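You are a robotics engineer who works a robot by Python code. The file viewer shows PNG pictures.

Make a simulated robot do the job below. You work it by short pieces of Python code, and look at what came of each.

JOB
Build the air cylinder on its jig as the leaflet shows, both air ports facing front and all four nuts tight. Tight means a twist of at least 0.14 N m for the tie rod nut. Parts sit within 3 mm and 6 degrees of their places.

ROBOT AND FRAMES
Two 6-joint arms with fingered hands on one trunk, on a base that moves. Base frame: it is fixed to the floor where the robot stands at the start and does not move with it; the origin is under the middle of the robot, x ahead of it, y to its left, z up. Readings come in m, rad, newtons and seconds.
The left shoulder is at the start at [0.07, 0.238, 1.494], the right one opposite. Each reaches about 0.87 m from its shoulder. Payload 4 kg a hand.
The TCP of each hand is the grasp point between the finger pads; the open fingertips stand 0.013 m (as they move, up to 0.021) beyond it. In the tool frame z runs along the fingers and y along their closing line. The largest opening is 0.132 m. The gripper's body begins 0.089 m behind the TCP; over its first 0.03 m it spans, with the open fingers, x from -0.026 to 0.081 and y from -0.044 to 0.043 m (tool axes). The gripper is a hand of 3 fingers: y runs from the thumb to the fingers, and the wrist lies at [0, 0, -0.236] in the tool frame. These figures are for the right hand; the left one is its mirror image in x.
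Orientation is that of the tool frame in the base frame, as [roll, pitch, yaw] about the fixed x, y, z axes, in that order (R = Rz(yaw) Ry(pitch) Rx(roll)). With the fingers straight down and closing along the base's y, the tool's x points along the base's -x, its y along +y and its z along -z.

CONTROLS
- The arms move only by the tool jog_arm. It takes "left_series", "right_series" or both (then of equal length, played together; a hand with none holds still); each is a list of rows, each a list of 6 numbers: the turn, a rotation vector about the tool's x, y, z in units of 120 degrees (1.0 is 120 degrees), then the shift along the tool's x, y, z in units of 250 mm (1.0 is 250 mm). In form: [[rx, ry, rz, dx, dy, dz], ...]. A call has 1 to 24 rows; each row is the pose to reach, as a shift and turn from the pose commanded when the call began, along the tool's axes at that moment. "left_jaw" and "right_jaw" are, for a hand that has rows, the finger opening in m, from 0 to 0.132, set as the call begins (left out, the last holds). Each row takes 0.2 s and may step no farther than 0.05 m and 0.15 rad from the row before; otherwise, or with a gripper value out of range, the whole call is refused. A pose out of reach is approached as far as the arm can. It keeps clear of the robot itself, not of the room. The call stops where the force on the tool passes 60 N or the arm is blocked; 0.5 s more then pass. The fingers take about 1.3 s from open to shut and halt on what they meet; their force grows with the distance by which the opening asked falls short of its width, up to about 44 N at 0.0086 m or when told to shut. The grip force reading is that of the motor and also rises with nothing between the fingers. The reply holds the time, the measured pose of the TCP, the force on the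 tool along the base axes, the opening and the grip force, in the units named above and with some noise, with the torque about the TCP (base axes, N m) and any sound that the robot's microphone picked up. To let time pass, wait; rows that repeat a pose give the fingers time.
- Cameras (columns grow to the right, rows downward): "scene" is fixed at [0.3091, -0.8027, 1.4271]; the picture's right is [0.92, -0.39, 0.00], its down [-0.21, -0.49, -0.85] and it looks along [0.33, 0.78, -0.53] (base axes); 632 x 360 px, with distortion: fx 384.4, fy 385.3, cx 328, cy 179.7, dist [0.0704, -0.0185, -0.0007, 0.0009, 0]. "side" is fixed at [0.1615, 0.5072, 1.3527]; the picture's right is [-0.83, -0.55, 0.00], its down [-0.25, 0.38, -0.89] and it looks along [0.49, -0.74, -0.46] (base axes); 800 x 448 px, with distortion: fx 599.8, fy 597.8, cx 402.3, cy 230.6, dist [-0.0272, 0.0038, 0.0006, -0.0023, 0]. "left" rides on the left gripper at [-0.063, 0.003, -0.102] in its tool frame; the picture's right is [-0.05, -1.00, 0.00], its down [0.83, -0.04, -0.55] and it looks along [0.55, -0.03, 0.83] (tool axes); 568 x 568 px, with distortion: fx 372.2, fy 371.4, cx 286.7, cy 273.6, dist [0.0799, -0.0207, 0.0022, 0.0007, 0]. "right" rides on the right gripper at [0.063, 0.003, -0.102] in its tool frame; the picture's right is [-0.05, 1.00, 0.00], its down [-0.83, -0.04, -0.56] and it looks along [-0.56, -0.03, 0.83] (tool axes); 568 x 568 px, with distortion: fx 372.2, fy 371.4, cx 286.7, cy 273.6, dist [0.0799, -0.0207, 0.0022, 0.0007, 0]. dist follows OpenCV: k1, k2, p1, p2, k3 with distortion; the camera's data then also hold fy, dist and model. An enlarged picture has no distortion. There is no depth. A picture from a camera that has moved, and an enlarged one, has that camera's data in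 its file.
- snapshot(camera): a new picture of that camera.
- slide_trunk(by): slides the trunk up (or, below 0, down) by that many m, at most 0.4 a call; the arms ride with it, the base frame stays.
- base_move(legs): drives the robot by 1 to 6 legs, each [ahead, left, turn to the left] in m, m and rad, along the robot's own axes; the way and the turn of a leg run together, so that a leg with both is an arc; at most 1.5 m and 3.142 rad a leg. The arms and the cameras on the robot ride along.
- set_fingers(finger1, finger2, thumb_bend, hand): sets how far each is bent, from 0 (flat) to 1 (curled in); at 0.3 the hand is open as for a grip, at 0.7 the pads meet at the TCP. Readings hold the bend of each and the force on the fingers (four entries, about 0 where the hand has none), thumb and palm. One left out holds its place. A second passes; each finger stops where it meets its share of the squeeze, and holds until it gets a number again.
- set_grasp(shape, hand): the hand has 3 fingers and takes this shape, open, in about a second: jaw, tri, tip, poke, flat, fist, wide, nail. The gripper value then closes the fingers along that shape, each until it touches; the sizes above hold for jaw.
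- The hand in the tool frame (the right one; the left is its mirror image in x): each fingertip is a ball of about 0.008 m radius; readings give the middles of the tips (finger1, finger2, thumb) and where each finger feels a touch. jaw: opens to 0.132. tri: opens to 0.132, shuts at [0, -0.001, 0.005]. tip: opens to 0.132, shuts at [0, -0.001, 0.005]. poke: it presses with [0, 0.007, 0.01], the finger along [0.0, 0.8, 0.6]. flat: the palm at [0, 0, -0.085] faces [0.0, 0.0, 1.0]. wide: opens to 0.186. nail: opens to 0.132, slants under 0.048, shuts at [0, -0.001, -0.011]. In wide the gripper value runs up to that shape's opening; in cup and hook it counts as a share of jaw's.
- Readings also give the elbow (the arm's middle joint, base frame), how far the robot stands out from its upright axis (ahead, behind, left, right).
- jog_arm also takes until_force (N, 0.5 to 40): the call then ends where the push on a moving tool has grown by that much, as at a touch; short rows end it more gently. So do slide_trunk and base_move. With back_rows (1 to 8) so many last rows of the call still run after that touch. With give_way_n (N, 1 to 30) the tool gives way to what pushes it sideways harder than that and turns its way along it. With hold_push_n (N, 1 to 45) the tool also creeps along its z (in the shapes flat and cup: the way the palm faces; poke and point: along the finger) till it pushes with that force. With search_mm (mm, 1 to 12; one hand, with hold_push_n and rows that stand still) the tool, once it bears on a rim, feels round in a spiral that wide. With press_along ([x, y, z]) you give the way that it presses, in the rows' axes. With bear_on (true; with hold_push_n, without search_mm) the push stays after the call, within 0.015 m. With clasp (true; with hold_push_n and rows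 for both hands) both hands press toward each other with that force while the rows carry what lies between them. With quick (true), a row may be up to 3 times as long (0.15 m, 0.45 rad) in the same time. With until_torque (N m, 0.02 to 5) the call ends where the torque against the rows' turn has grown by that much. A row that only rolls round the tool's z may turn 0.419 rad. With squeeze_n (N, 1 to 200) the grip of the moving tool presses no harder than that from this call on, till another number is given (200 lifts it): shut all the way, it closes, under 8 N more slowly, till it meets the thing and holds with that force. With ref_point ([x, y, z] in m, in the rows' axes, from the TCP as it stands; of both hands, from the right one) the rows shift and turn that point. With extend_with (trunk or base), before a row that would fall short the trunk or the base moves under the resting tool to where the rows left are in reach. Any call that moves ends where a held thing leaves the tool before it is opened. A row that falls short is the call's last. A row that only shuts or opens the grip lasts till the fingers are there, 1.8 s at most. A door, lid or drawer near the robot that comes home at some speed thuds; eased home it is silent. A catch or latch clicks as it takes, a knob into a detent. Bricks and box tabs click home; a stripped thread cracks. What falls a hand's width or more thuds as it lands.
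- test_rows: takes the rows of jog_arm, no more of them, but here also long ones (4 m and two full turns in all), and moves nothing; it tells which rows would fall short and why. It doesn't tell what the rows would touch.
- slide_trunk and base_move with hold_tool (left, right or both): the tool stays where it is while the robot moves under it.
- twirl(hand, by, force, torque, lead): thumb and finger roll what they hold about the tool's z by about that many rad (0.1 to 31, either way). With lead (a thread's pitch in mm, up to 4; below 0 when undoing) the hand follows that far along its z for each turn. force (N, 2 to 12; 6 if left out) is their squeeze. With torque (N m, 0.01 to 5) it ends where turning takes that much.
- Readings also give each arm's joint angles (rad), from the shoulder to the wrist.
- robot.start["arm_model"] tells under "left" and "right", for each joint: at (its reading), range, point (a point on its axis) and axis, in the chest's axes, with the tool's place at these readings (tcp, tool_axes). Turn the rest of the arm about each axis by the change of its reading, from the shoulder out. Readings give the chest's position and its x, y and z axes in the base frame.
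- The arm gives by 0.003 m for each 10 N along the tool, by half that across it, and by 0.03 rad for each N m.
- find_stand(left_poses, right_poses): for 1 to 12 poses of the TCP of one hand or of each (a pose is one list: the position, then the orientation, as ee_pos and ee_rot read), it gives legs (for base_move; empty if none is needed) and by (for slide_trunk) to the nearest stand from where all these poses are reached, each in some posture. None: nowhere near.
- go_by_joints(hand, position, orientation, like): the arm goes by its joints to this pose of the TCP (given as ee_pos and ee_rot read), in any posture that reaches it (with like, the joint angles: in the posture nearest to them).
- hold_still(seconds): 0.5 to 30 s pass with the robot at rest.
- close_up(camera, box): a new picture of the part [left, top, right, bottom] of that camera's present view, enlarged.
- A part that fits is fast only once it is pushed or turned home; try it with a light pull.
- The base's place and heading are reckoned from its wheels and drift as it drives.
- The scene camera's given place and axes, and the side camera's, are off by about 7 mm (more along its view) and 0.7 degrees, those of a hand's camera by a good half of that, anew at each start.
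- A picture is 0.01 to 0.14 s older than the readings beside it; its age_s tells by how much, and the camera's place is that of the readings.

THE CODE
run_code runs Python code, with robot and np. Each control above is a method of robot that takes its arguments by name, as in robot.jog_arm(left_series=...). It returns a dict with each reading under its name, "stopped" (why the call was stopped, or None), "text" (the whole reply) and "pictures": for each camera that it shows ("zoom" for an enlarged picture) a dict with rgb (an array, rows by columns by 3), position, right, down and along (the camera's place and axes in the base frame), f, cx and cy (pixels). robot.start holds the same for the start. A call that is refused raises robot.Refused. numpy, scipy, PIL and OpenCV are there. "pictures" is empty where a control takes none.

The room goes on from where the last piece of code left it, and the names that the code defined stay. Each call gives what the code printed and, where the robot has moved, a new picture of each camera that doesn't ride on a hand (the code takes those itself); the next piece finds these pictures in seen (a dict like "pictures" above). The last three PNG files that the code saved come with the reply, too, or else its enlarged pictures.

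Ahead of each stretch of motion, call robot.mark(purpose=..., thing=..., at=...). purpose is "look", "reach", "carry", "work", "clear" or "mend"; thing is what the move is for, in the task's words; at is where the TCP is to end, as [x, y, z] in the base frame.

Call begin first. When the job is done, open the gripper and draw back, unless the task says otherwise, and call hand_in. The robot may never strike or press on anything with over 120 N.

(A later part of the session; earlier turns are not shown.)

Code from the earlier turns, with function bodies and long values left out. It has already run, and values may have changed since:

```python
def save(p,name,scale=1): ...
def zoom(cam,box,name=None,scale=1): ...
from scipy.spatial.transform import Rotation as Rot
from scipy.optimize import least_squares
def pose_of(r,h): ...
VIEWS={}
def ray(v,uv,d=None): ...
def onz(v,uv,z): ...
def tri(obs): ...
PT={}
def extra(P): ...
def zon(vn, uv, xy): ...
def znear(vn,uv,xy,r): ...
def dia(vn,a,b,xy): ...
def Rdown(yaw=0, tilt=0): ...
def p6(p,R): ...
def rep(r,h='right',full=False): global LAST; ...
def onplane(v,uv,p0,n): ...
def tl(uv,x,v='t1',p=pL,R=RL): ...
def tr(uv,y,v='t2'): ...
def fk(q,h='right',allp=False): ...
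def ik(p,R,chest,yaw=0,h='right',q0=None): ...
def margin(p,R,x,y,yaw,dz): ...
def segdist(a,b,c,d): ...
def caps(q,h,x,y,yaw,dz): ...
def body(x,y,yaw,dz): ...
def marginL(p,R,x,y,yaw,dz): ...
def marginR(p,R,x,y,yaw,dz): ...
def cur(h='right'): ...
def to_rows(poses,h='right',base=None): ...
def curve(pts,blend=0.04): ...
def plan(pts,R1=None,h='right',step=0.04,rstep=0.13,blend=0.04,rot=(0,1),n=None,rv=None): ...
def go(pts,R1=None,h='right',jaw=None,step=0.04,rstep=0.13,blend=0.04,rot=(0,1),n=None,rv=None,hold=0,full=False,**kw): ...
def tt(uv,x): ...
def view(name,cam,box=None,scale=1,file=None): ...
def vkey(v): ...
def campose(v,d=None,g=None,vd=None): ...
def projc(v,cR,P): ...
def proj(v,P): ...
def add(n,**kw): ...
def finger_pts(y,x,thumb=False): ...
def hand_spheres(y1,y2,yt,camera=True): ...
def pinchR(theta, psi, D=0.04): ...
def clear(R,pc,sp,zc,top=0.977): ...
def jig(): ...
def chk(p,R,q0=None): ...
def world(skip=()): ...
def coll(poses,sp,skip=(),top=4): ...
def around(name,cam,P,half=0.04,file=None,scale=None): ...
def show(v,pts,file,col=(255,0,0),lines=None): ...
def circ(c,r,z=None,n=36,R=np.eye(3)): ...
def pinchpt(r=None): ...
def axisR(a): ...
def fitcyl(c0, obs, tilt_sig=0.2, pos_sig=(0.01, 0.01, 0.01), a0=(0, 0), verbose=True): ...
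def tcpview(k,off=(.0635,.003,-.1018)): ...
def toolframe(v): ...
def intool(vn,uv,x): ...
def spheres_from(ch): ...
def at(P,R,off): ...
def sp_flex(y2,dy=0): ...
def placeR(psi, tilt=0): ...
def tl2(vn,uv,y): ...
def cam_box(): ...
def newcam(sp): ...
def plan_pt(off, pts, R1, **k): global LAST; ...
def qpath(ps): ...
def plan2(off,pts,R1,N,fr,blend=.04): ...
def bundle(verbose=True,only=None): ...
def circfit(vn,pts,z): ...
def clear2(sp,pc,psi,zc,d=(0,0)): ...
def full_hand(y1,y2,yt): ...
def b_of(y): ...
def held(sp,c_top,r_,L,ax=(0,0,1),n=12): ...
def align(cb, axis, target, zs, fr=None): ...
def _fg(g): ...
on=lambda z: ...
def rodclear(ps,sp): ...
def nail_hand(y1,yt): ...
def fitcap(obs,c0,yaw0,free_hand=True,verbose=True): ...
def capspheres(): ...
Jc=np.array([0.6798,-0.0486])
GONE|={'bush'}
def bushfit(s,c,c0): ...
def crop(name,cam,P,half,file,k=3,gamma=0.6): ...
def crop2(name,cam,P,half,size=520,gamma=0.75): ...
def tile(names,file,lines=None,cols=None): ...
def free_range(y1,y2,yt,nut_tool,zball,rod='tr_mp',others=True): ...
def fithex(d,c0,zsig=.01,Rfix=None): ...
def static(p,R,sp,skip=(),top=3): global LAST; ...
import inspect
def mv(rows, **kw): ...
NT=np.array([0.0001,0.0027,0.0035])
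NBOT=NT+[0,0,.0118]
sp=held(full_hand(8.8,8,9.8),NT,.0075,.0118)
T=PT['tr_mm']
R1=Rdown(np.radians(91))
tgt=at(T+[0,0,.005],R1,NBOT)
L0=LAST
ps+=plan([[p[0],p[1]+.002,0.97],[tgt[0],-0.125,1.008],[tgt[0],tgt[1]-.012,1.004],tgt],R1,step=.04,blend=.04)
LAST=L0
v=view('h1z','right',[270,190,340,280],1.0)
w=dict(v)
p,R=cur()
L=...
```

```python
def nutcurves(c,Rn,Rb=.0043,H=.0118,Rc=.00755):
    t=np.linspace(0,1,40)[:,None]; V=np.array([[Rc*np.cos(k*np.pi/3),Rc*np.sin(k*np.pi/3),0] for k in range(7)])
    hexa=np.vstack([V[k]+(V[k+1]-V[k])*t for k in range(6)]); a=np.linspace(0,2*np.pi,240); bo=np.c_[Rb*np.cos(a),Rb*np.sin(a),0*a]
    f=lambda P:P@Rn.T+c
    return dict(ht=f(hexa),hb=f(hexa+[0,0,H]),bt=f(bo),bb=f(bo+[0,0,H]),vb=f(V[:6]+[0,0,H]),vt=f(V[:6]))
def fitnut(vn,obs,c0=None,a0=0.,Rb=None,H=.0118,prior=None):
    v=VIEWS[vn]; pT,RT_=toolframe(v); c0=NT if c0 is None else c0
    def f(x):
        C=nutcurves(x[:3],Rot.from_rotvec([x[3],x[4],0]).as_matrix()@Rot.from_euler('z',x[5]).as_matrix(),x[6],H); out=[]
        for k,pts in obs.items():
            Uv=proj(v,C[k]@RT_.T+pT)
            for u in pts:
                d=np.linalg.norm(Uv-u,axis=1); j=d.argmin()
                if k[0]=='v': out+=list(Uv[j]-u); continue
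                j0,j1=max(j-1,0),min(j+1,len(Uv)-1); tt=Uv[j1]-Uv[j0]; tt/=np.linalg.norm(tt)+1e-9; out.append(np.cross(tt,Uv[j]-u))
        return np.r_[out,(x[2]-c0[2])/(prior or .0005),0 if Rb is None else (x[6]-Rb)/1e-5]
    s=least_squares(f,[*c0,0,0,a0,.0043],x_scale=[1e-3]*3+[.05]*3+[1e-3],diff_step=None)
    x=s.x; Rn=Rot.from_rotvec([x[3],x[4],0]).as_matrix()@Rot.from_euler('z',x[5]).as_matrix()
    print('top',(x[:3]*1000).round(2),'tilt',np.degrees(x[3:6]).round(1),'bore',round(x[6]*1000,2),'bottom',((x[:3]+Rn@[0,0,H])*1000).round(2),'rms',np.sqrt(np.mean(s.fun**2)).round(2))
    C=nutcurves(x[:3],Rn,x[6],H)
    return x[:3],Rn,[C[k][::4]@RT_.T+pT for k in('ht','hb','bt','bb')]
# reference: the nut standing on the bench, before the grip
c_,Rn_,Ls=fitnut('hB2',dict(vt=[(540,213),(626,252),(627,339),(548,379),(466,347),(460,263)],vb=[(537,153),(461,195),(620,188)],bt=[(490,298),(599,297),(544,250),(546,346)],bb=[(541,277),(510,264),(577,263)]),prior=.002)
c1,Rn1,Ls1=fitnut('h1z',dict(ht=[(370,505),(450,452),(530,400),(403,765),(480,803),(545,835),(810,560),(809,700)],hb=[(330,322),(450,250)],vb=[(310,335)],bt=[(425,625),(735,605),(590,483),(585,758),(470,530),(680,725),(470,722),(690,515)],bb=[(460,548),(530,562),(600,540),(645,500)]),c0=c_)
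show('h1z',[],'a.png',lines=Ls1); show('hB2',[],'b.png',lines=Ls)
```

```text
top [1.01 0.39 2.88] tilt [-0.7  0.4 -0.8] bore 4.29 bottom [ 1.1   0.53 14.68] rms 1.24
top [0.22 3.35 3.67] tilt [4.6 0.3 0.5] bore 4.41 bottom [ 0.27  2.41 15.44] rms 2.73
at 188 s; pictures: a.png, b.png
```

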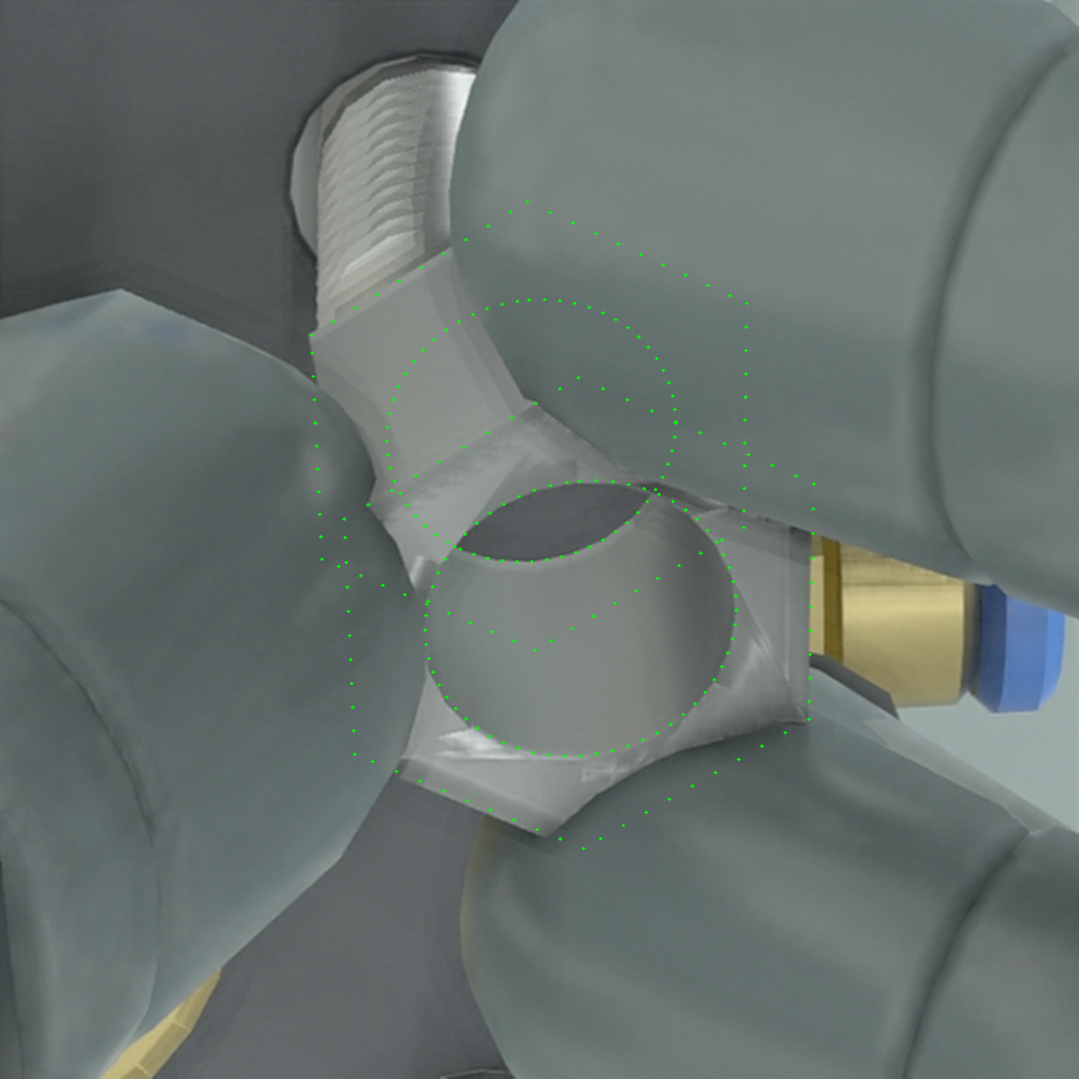

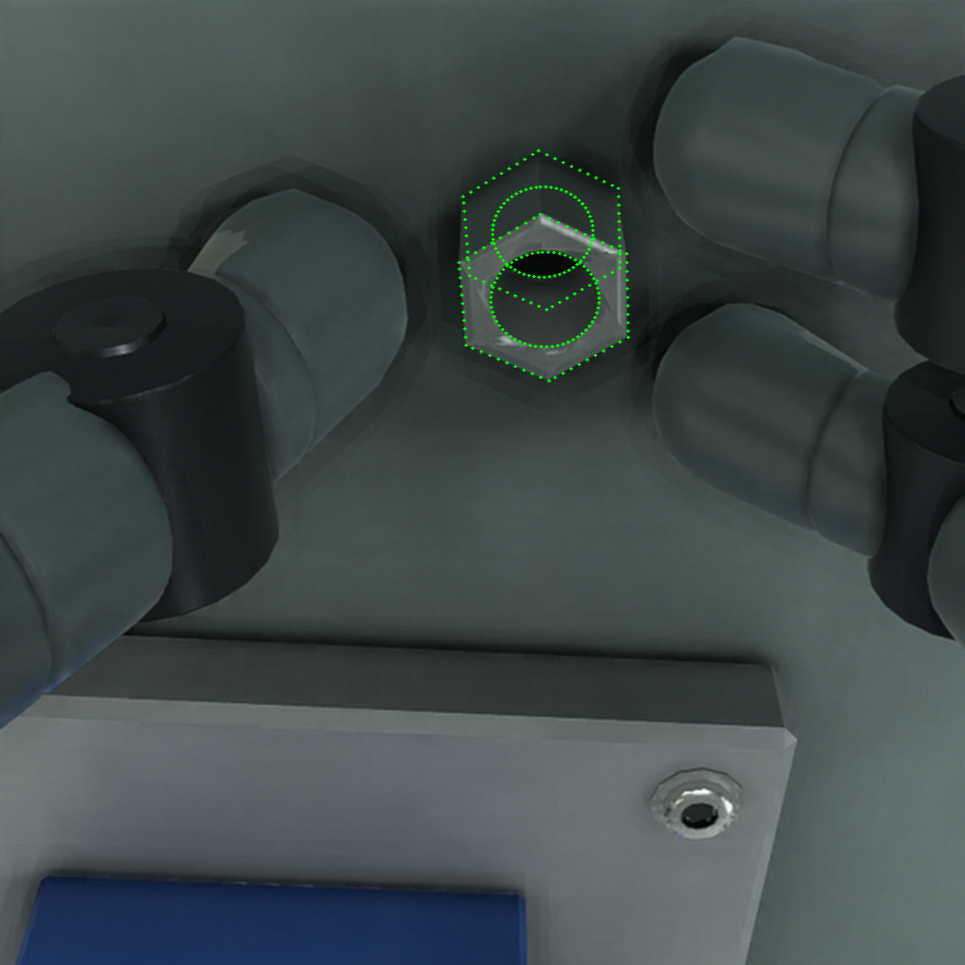

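```python
def hz(name,P,half=20,gamma=.7,size=520):
    v=view('_tmp','right'); u=(proj(v,np.array(P,float))+.5)/v['scale']; half=max(half,48)
    x0,y0=np.clip(u-half,0,568-2*half)
    v=view(name,'right',[x0,y0,x0+2*half,y0+2*half],1.0); w=dict(v); w['rgb']=(255*(np.asarray(v['rgb'])/255.)**gamma).astype('uint8'); w['scale']=size/568; VIEWS[name]=w; return w
hz('za',PT['tr_pm'],size=800); hz('zb',PT['tr_mp'],size=800)
tile(['za','zb'],'a.png',lines=[[circ(PT['tr_pm'],.003)],[circ(PT['tr_mp'],.003)]])
print(proj(VIEWS['za'],PT['tr_pm']),proj(VIEWS['zb'],PT['tr_mp']))
```

```text
[388.8708 392.4291] [398.5762 398.2611]
at 188 s; pictures: a.png
```

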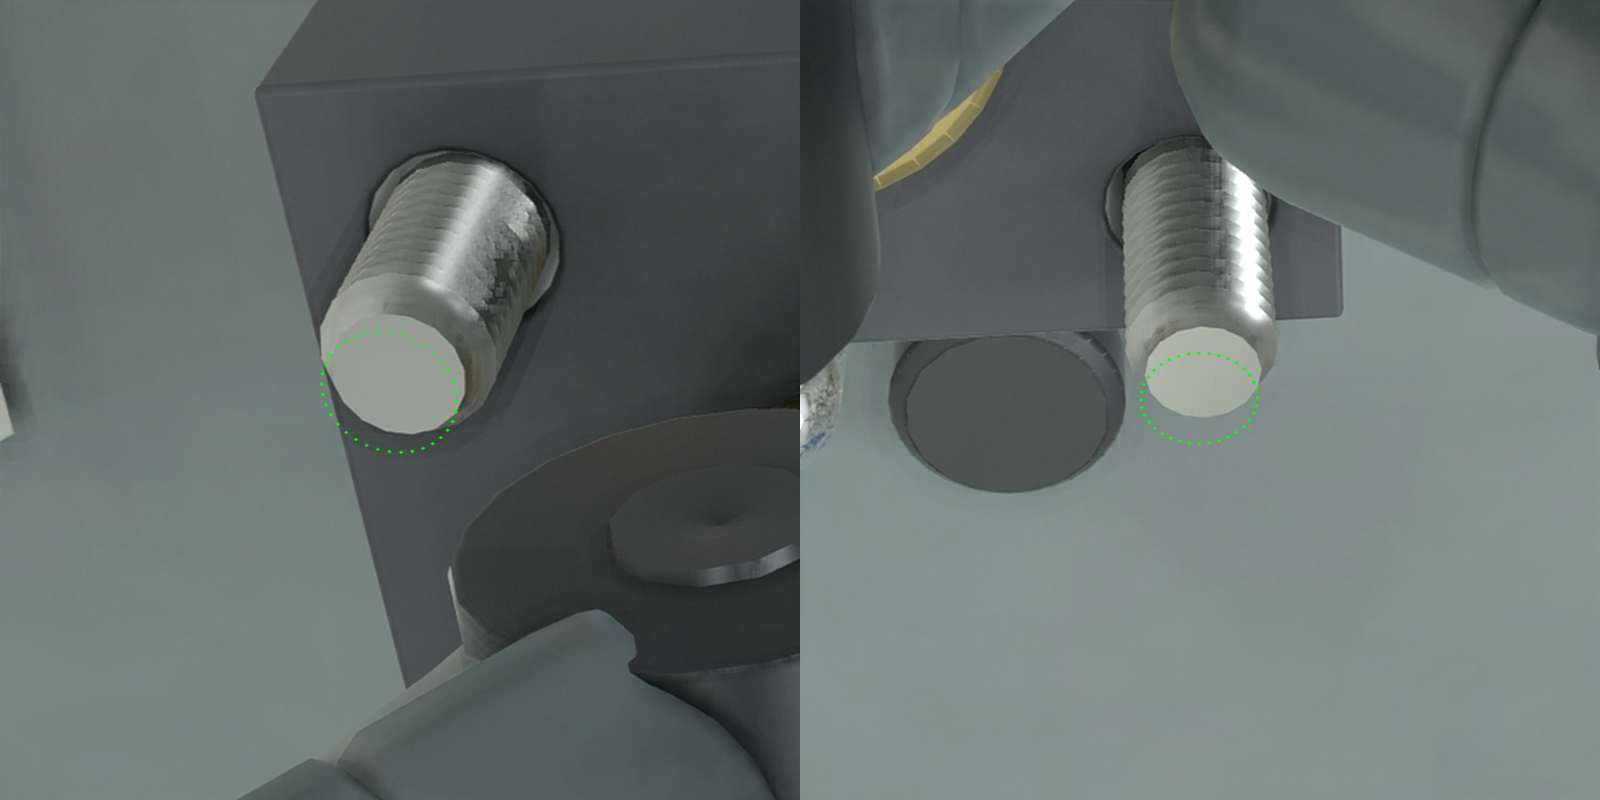

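```python
def jigshift(obs,zs=.002,yaw=False):
    def f(x):
        Rz=Rot.from_euler('z',x[3]).as_matrix(); J3=np.r_[Jc,0]
        return np.r_[np.concatenate([proj(VIEWS[vn],Rz@(np.array(P)-J3)+J3+x[:3])-uv for vn,P,uv in obs]),x[2]/zs,x[3]/(.01 if yaw else 1e-5)]
    s=least_squares(f,[0,0,0,0],x_scale=[1e-3]*3+[.01]); print('jig shift',(s.x[:3]*1000).round(2),np.degrees(s.x[3]).round(2),'res',s.fun.round(1)); 
    Rz=Rot.from_euler('z',s.x[3]).as_matrix(); J3=np.r_[Jc,0]
    return lambda P:Rz@(np.array(P)-J3)+J3+s.x[:3]
obs=[('za',PT['tr_pm'],(396,374)),('zb',PT['tr_mp'],(403,372))]
for yw in (False,True):
    F_=jigshift(obs,yaw=yw); pT,RT_=toolframe(VIEWS['za']); print((RT_.T@(F_(PT['tr_mm'])-pT)*1000).round(2))
print(pT-cur()[0])
```

```text
jig shift [-0.15 -0.34 -1.43] 0.0 res [ 2.1 -3.  -2.4  3.5 -0.7  0. ]
[ 0.46 -0.24 19.08]
jig shift [-0.13 -0.28 -1.58] 0.43 res [ 0.  -0.1 -0.   0.1 -0.8  0.7]
[ 0.56 -0.42 19.23]
[-0.0022  0.0014 -0.0015]
at 188 s; pictures: none, as the robot has not moved
```

```python
rows=[(-4.6,0,0,.25,-2.75,d) for d in (1,2.5,4,5.5,7,8.5,10,12,14)]
r=mv(rows,ref_point=[.00027,.0024,.0154],until_force=2.5)
def look(T,tag='',half=.022):
    view('h1','right',[170,170,400,400],1.4)
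    v=view('h1z','right',[270,190,340,280],1.0); w=dict(v); w['rgb']=(255*(np.asarray(v['rgb'])/255.)**0.6).astype('uint8'); w['scale']=1.4; VIEWS['h1z']=w
    tile(['h1','h1z'],'a.png')
    crop2('s1','side',T,half,size=700); crop2('c1','scene',T,half,size=700); tile(['s1','c1'],'b.png')
look(T)
```

```text
stop: None | t 190.4 pos [0.6652, -0.0689, 0.9852] rot [3.063, 0.004, -1.548] F [-1.1, 1.9, 1.4] T [0.0, -0.04, 0.03] open 0.003 gf 7.6
   bend [0.7, 0.7, 0.69] ff [5.2, 5.1, 0.1, 0.0, 6.5, 0.1] tips [[0.0122, 0.0088, 0.0057], [-0.012, 0.0079, 0.005], [0.0008, -0.0086, 0.0043]] q [-0.251, 0.578, 0.0, 1.943, 0.613, -1.689, -2.428]
    right_touch : [[0.0068, 0.0062, 0.0052], [-0.0069, 0.0054, 0.0048], [-0.0003, -0.0023, 0.0045]]
    right joints allow a turn about the tool's z of : [5.411, -0.524]
at 190 s; pictures: scene, side, a.png, b.png
```

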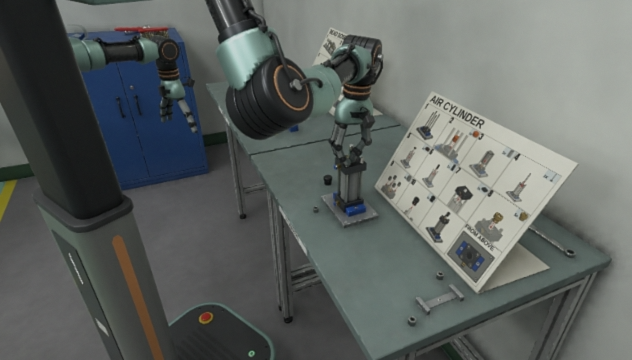

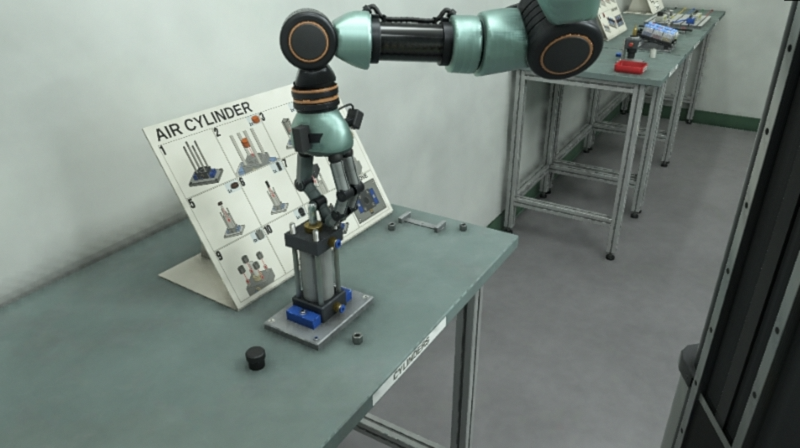

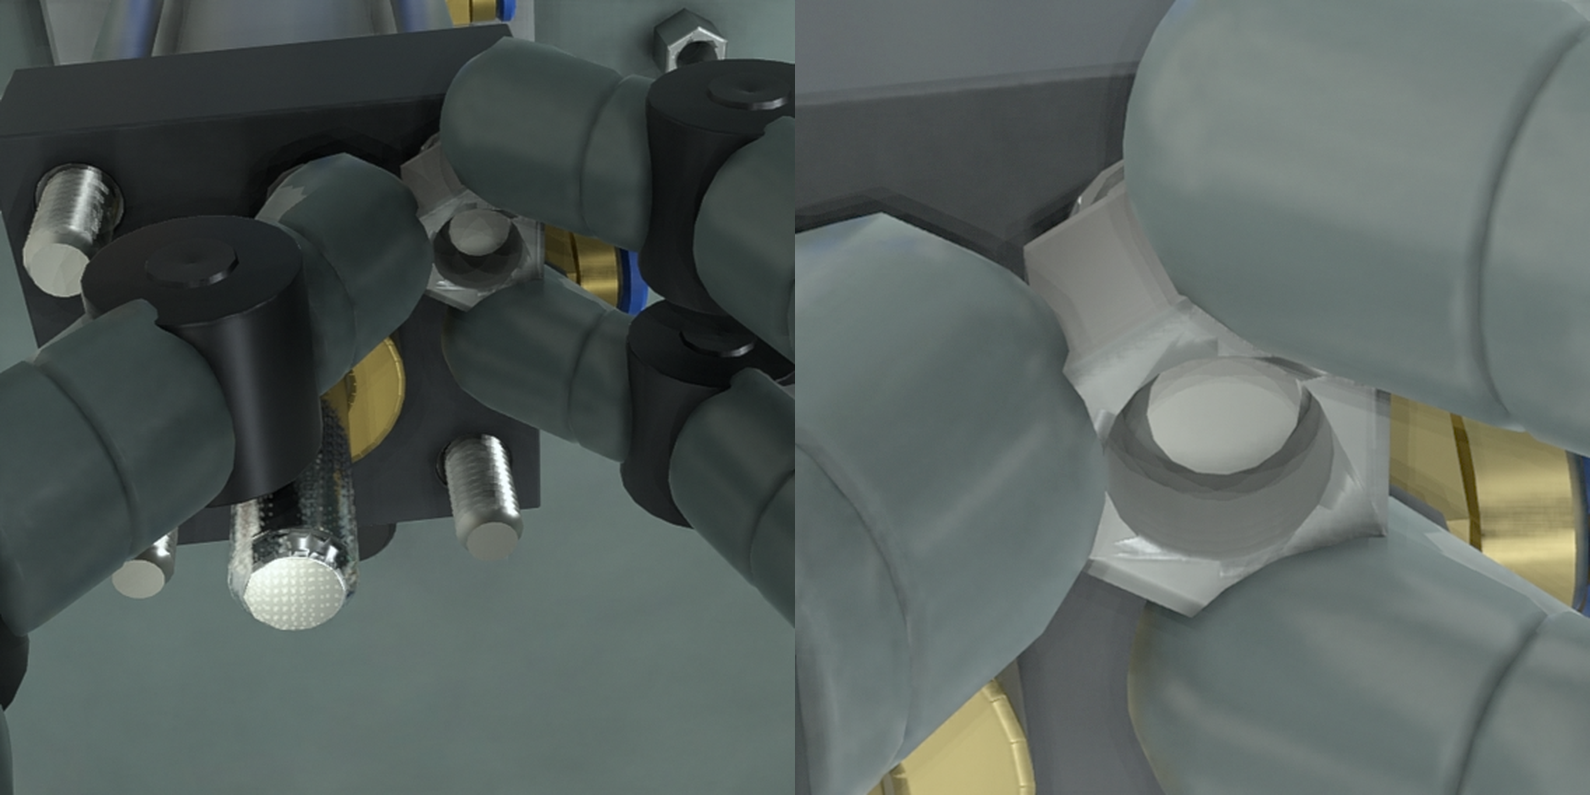

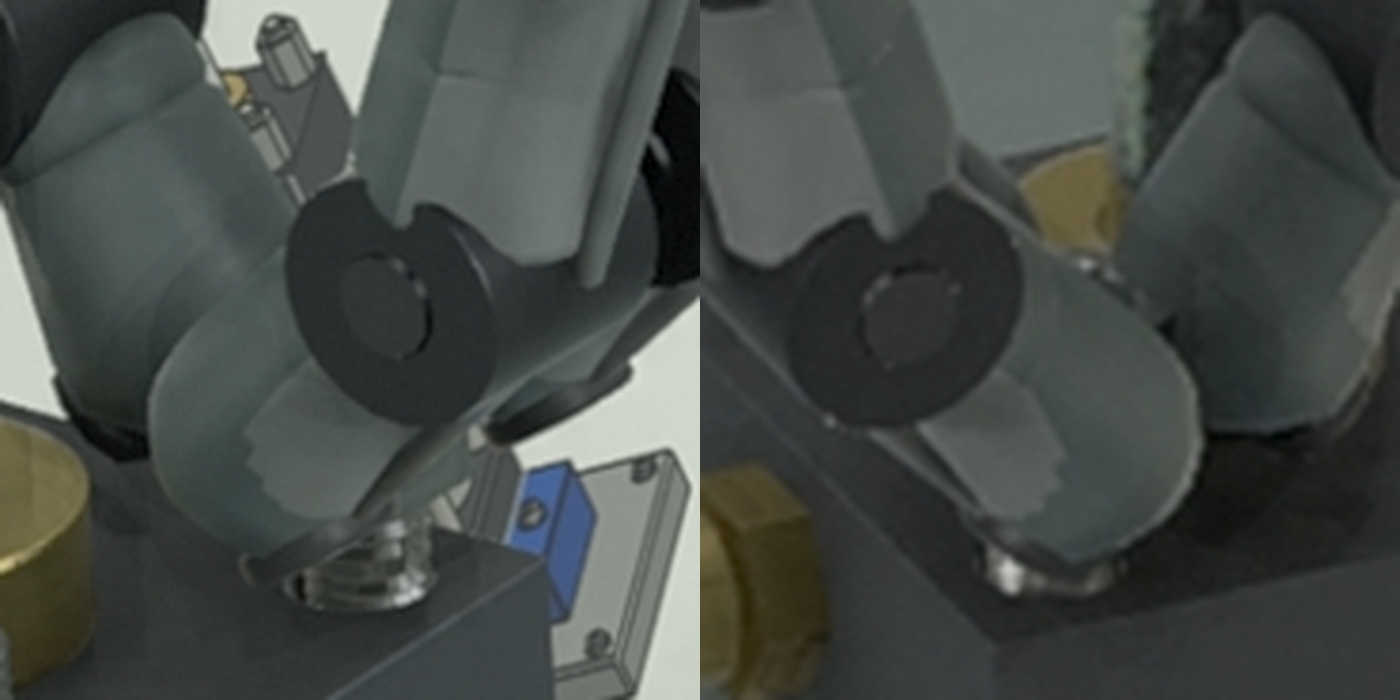

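```python
p,R=cur(); dn=R.T@[0,0,-1.]
r=mv([(0,0,0,*(dn*d)) for d in (1,2,3,4,5,6)],until_force=2.5)
look(T)
```

```text
stop: stopped in row 5 (right hand): the force on the tool changed by as much as was asked; the commanded pose now lies on the row's line, as far along as the tool got | t 192.0 pos [0.6647, -0.0705, 0.9833] rot [3.063, 0.004, -1.549] F [-1.4, 0.1, -1.2] T [-0.01, 0.0, -0.02] open 0.0026 gf 7.7
   bend [0.69, 0.7, 0.69] ff [5.8, 5.7, 0.1, 0.0, 6.1, 0.1] tips [[0.0122, 0.0088, 0.0057], [-0.012, 0.0079, 0.005], [0.0008, -0.0086, 0.0043]] q [-0.251, 0.571, 0.0, 1.937, 0.604, -1.688, -2.433]
    right_touch : [[0.0071, 0.006, 0.0052], [-0.006, 0.0051, 0.0049], [0.0006, -0.0019, 0.0038]]
    right joints allow a turn about the tool's z of : [5.411, -0.524]
    stopped in row 5 (right hand) : the force on the tool changed by as much as was asked; the commanded pose now lies on the row's line, as far along as the tool got
at 192 s; pictures: scene, side, a.png, b.png
```

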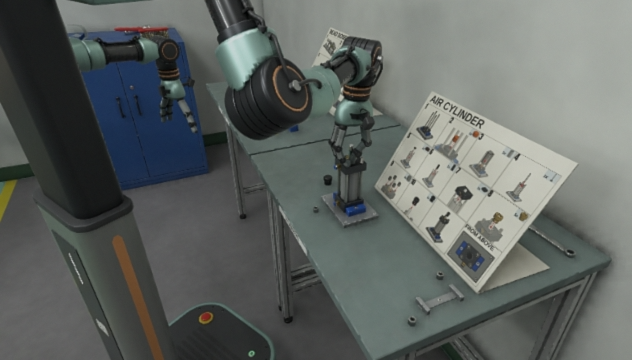

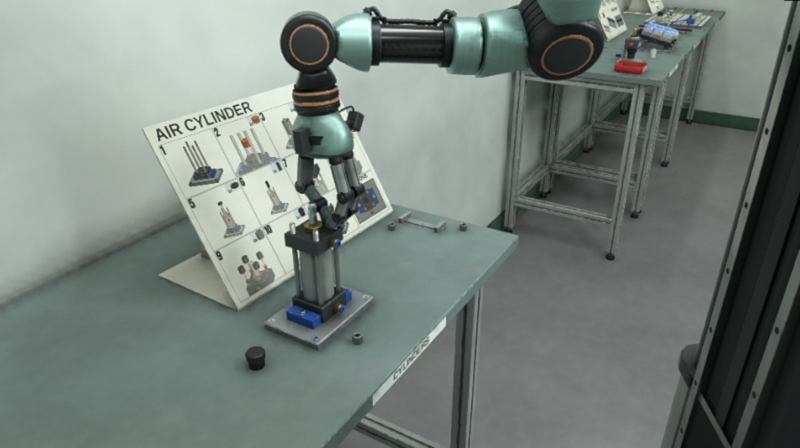

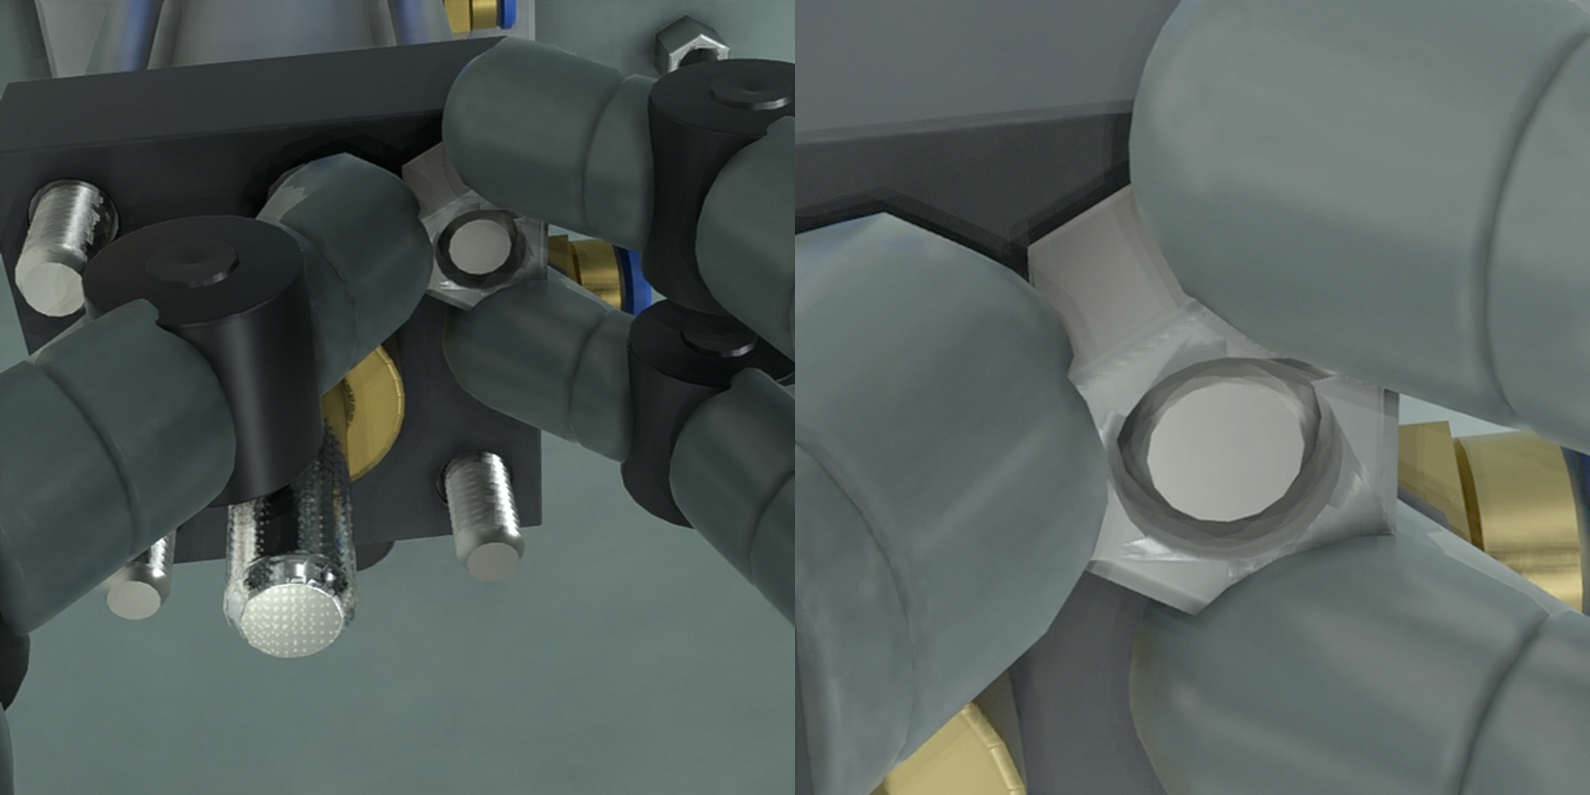

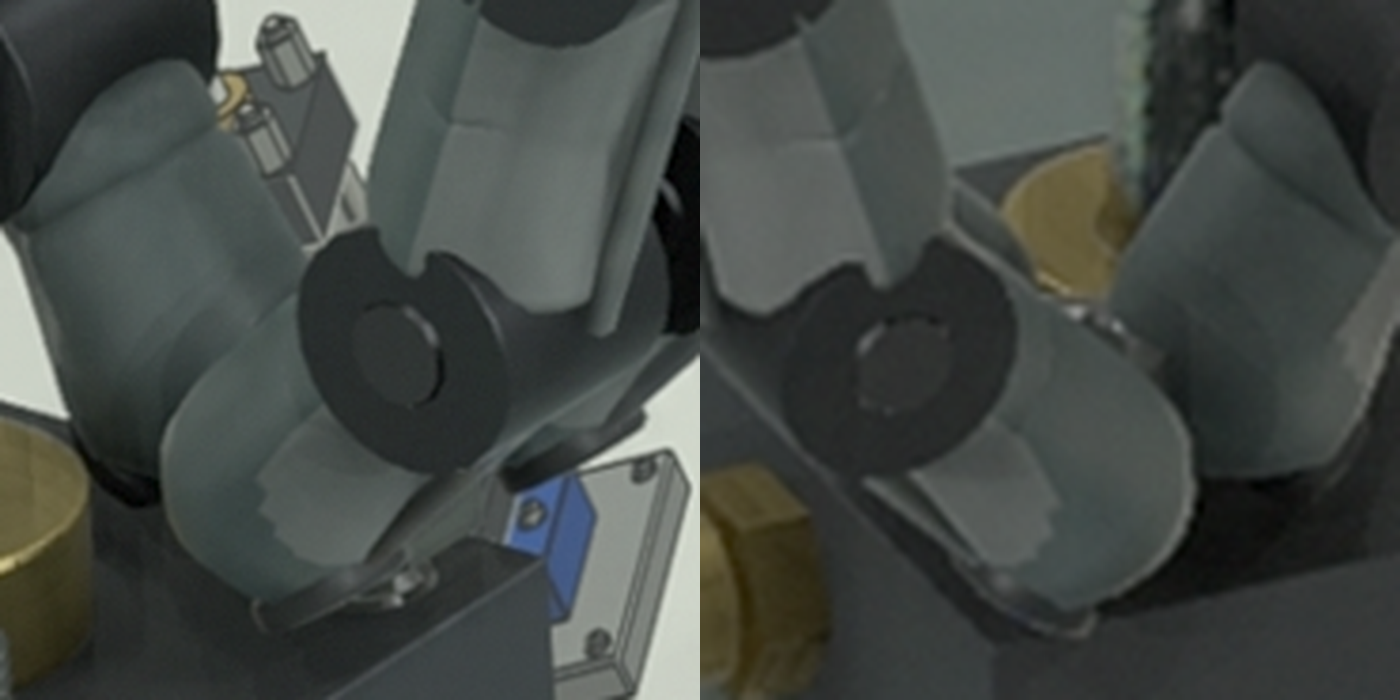

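```python
def ranges(fr,m=1.0):
    ok=(fr[:,1:].min(1)>m); a=fr[:,0]; out=[]; i=0
    while i<len(a):
        if ok[i]:
            j=i
            while j+1<len(a) and ok[j+1]: j+=1
            out.append((int(a[i]),int(a[j]))); i=j+1
        else: i+=1
    return out
for z in (.980,.978,.976,.974):
    print(z,'shut',ranges(free_range(8.5,8.5,9.5,(0,.003),z,'tr_mm'),.5),'open',ranges(free_range(14.5,14.5,15,(0,.003),z,'tr_mm'),.5),'2pt',ranges(free_range(12,74,12.6,(.006,-.0004),z,'tr_mm'),.5),'2pt open',ranges(free_range(15,74,15.6,(.006,-.0004),z,'tr_mm'),.5),'2pt f1 away',ranges(free_range(74,12,12.6,(-.006,-.0004),z,'tr_mm'),.5))
fr=free_range(8.5,8.5,9.5,(0,.003),.978,'tr_mm')
for row in fr:
    if row[0]<-110 or row[0]>150: print(row.round(1), 'yaw',(row[0]+47.5+180)%360)
```

```text
0.98 shut [(-177, -126), (-54, -3)] open [(-180, -123), (-57, 9), (171, 177)] 2pt [(-180, -138), (-69, 36), (111, 177)] 2pt open [(-180, -141), (-69, 33), (111, 177)] 2pt f1 away [(-180, -111), (-42, 69), (144, 177)]
0.978 shut [(-168, -126), (-54, -12)] open [(-180, -129), (-51, 3), (177, 177)] 2pt [(-180, -150), (-69, 27), (111, 177)] 2pt open [(-180, -150), (-69, 27), (111, 177)] 2pt f1 away [(-180, -111), (-30, 69), (153, 177)]
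0.976 shut [(-165, -126), (-54, -15)] open [(-180, -135), (-45, 0)] 2pt [(-180, -156), (-69, 24), (111, 177)] 2pt open [(-180, -156), (-69, 24), (114, 177)] 2pt f1 away [(-180, -111), (-24, 69), (156, 177)]
0.974 shut [(-162, -132), (-48, -18)] open [(-177, -138), (-42, -3)] 2pt [(-180, -159), (-69, 21), (114, 177)] 2pt open [(-180, -156), (-63, 21), (117, 117), (132, 177)] 2pt f1 away [(-180, -111), (-21, 66), (159, 177)]
[-180.     4.    -0.9    8.8] yaw 47.5
[-177.     4.5   -0.5    9.2] yaw 50.5
[-174.     5.    -0.1    9.8] yaw 53.5
[-171.     5.6    0.4   10.2] yaw 56.5
[-168.     6.2    0.9   10.6] yaw 59.5
[-165.     6.8    1.4   11. ] yaw 62.5
[-162.     7.4    1.9   11.4] yaw 65.5
[-159.     8.1    2.5   11.8] yaw 68.5
[-156.     8.7    3.1   11.6] yaw 71.5
[-153.     9.4    3.8   11.2] yaw 74.5
[-150.    10.1    4.4   10.8] yaw 77.5
[-147.    10.     5.    10.4] yaw 80.5
[-144.     9.1    4.8   10.2] yaw 83.5
[-141.     7.9    4.3   10. ] yaw 86.5
[-138.     6.7    3.7    9.9] yaw 89.5
[-135.     5.4    3.2    9.9] yaw 92.5
[-132.     4.2    2.7    9.9] yaw 95.5
[-129.     2.9    2.2   10.1] yaw 98.5
[-126.     1.7    1.7   10.3] yaw 101.5
[-123.     0.4    1.3   10.5] yaw 104.5
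[-120.    -0.9    0.9   10.9] yaw 107.5
[-117.    -2.2    0.5   11.3] yaw 110.5
[-114.    -3.6    0.2   11.8] yaw 113.5
[-111.    -5.    -0.1   12.3] yaw 116.5
[153.    0.   -2.4   8.4] yaw 20.5
[156.    0.7  -2.4   8.1] yaw 23.5
[159.    1.3  -2.4   7.9] yaw 26.5
[162.    1.8  -2.3   7.7] yaw 29.5
[165.    2.2  -2.2   7.7] yaw 32.5
[168.    2.6  -2.    7.7] yaw 35.5
[171.    2.8  -1.8   7.8] yaw 38.5
[174.    3.2  -1.6   8. ] yaw 41.5
[177.    3.6  -1.3   8.4] yaw 44.5
at 192 s; pictures: none, as the robot has not moved
```

```python
robot.mark(purpose='work',thing='tie rod nut',at=cur()[0].tolist())
p,R=cur(); dn=R.T@[0,0,-1.]
r=mv([(*(dn*a),0,0,0) for a in (7.5,15,22.5,30)],ref_point=[.0003,.0033,.005],hold_push_n=2.5,until_torque=.12)
look(T)
```

```text
stop: None | t 193.2 pos [0.6654, -0.0718, 0.9806] rot [3.066, -0.003, -2.08] F [-2.3, -0.5, 2.7] T [0.01, 0.02, 0.03] open 0.0027 gf 7.9
   bend [0.7, 0.7, 0.69] ff [7.4, 5.1, 0.0, 0.1, 6.8, 0.0] tips [[0.0122, 0.0088, 0.0057], [-0.012, 0.0079, 0.005], [0.0001, -0.0088, 0.0032]] q [-0.284, 0.614, 0.0, 1.944, 0.658, -1.621, -1.888]
    right_touch : [[0.0071, 0.006, 0.0048], [-0.0078, 0.0054, 0.005], [-0.0003, -0.0031, 0.0038]]
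    right joints allow a turn about the tool's z of : [4.887, -1.047]
at 193 s; pictures: scene, side, a.png, b.png
```

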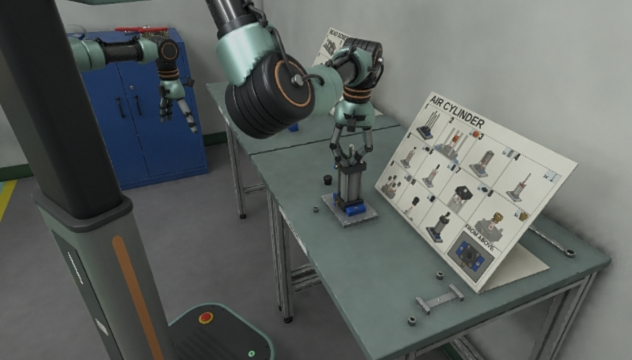

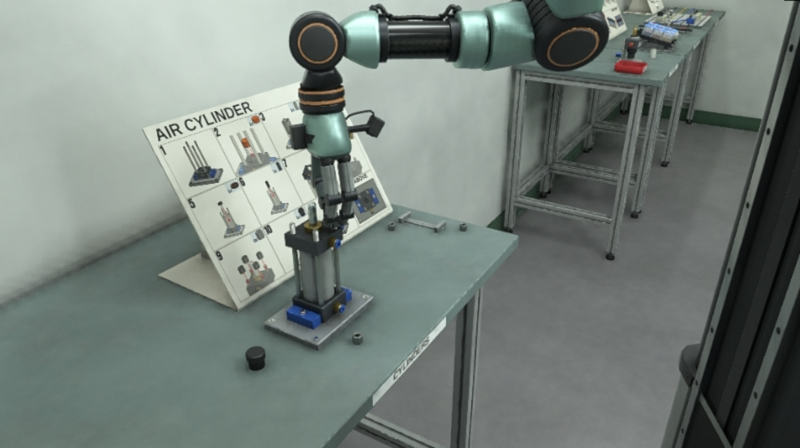

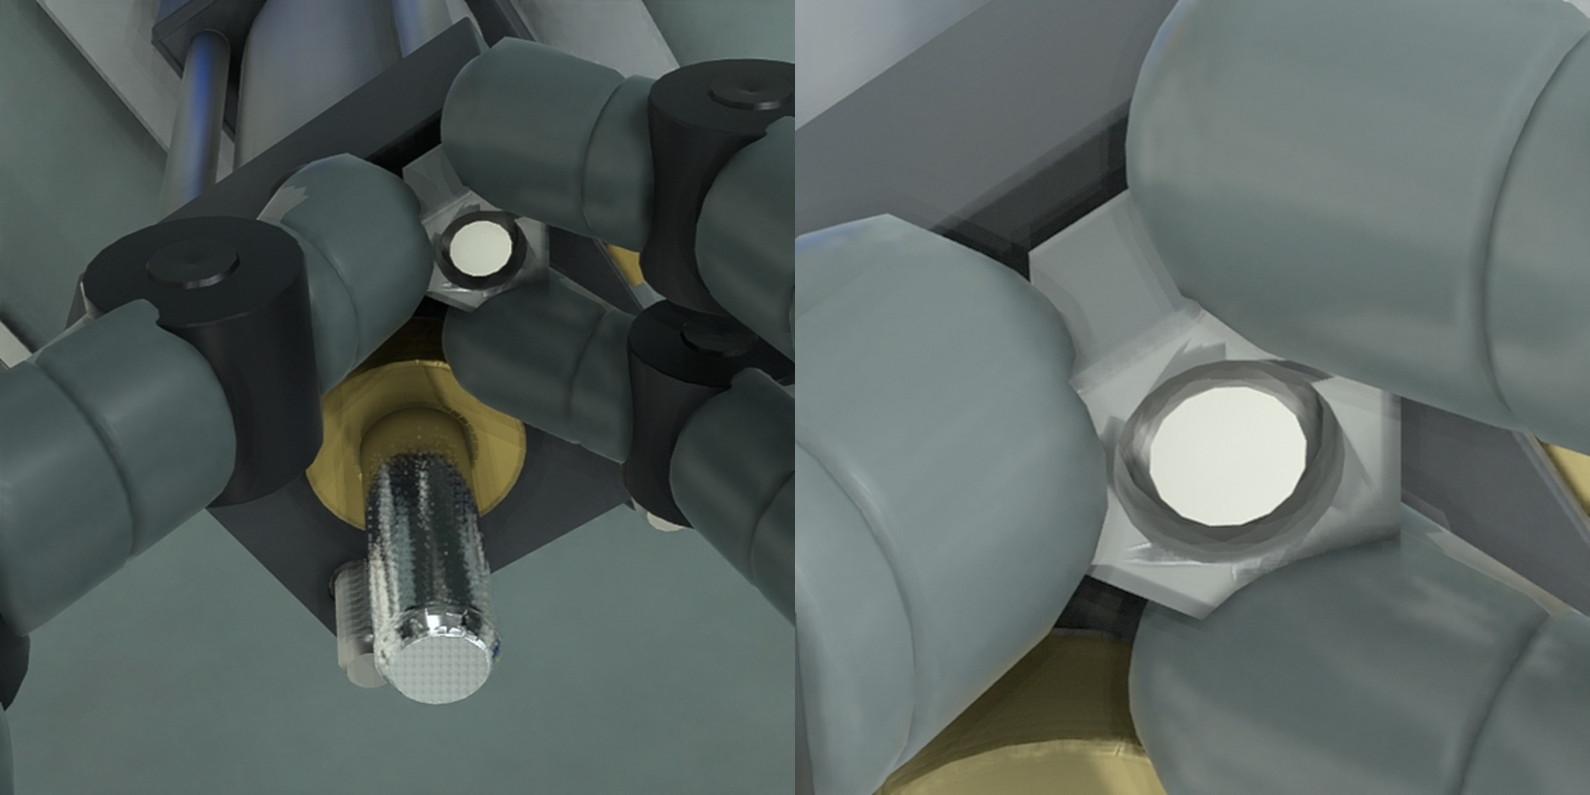

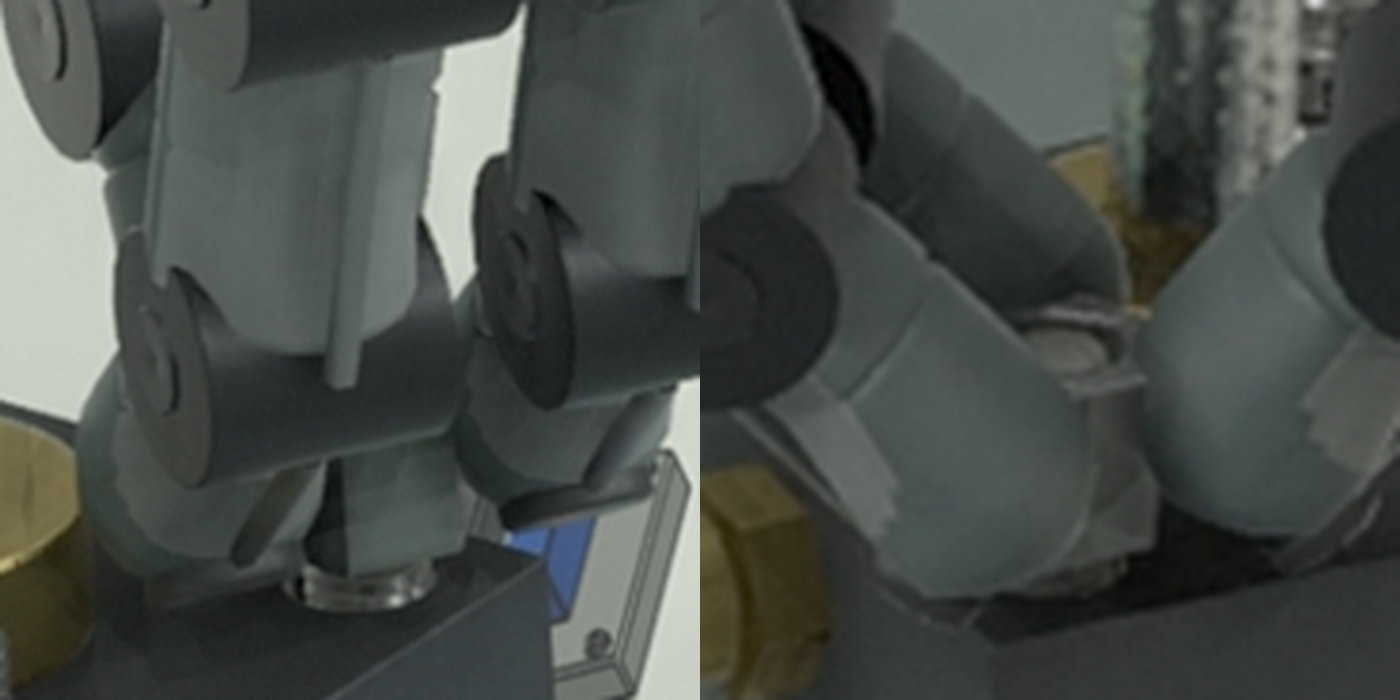

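```python
Ps=[]
for i in range(6):
    s=robot.snapshot(camera='right'); Ps.append(s['pictures']['right']['position'])
print(np.array(Ps).round(4), [k for k in s if k!='pictures'], s.get('right_ee_pos'))
for y in (9,15,25,35,45): print(y,np.round(finger_pts(y,0,True),1).tolist())
```

```text
[[ 0.6374 -0.1292  1.0835]
 [ 0.6374 -0.1292  1.0835]
 [ 0.6374 -0.1292  1.0835]
 [ 0.6374 -0.1292  1.0835]
 [ 0.6374 -0.1292  1.0835]
 [ 0.6374 -0.1292  1.0835]] ['stopped', 'text', 'taken'] None
9 [[0.0, -33.0, -88.0], [0.0, -41.0, -37.6], [0.0, -20.6, -11.1], [0.0, -9.0, 4.0]]
15 [[0.0, -33.0, -88.0], [0.0, -45.7, -38.6], [0.0, -26.1, -11.4], [0.0, -15.0, 4.0]]
25 [[0.0, -33.0, -88.0], [0.0, -52.3, -40.8], [0.0, -34.9, -12.2], [0.0, -25.0, 4.0]]
35 [[0.0, -33.0, -88.0], [0.0, -57.7, -43.4], [0.0, -43.2, -13.1], [0.0, -35.0, 4.0]]
45 [[0.0, -33.0, -88.0], [0.0, -61.6, -45.8], [0.0, -51.0, -14.0], [0.0, -45.0, 4.0]]
at 193 s; pictures: none, as the robot has not moved
```

```python
F_=jigshift([('h1z',PT['tr_mm'],(433,456)),('h1',PT['tr_pp'],(369,669))],yaw=False)
pT,RT_=toolframe(VIEWS['h1z']); rt=RT_.T@(F_(PT['tr_mm'])-pT); print('rod top in tool',(rt*1000).round(2))
print(proj(VIEWS['h1'],F_(np.r_[Jc,1.0055])))
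p,R=cur(); preal=PT['tr_mm']-R@rt; print(preal,p)
for t in LAST['right_fingertips']: print((preal+R@np.array(t)).round(4))
print(np.degrees(Rot.from_matrix(R@Rdown(0).T).as_euler('xyz')))
```

```text
jig shift [-0.08 -0.41  0.38] -0.0 res [-2.2 -0.5  7.   1.7  0.2 -0. ]
rod top in tool [0.73 3.44 2.87]
[447.7845 664.0209]
[ 0.6637 -0.0713  0.9819] [ 0.6654 -0.0718  0.9806]
[ 0.6497 -0.0775  0.9769]
[ 0.6623 -0.0568  0.9774]
[ 0.6711 -0.0755  0.978 ]
[ 4.3311  0.1719 60.8248]
at 193 s; pictures: none, as the robot has not moved
```

```python
def zof(vn,uv,xy):
    c,w=ray(VIEWS[vn],uv); t=np.dot(np.array(xy)-c[:2],w[:2])/np.dot(w[:2],w[:2]); P=c+w*t; return round(P[2],4),round(np.linalg.norm(P[:2]-xy)*1000,2)
a=np.radians(120.8); print(zof('s1',(347,573),T[:2]+.0075*np.array([np.cos(a),np.sin(a)])))
def hexl(c,a,z): return np.vstack([np.linspace([c[0]+.00755*np.cos(a+k*np.pi/3),c[1]+.00755*np.sin(a+k*np.pi/3),z],[c[0]+.00755*np.cos(a+(k+1)*np.pi/3),c[1]+.00755*np.sin(a+(k+1)*np.pi/3),z],6) for k in range(6)])
tile(['s1','c1'],'a.png',lines=[[circ(T,.0047,.9641),hexl(T,a,.9675)],[circ(T,.003),hexl(T,a,.9793),hexl(T,a,.9675)]])
```

```text
(np.float64(0.9679), np.float64(0.01))
at 193 s; pictures: a.png
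```

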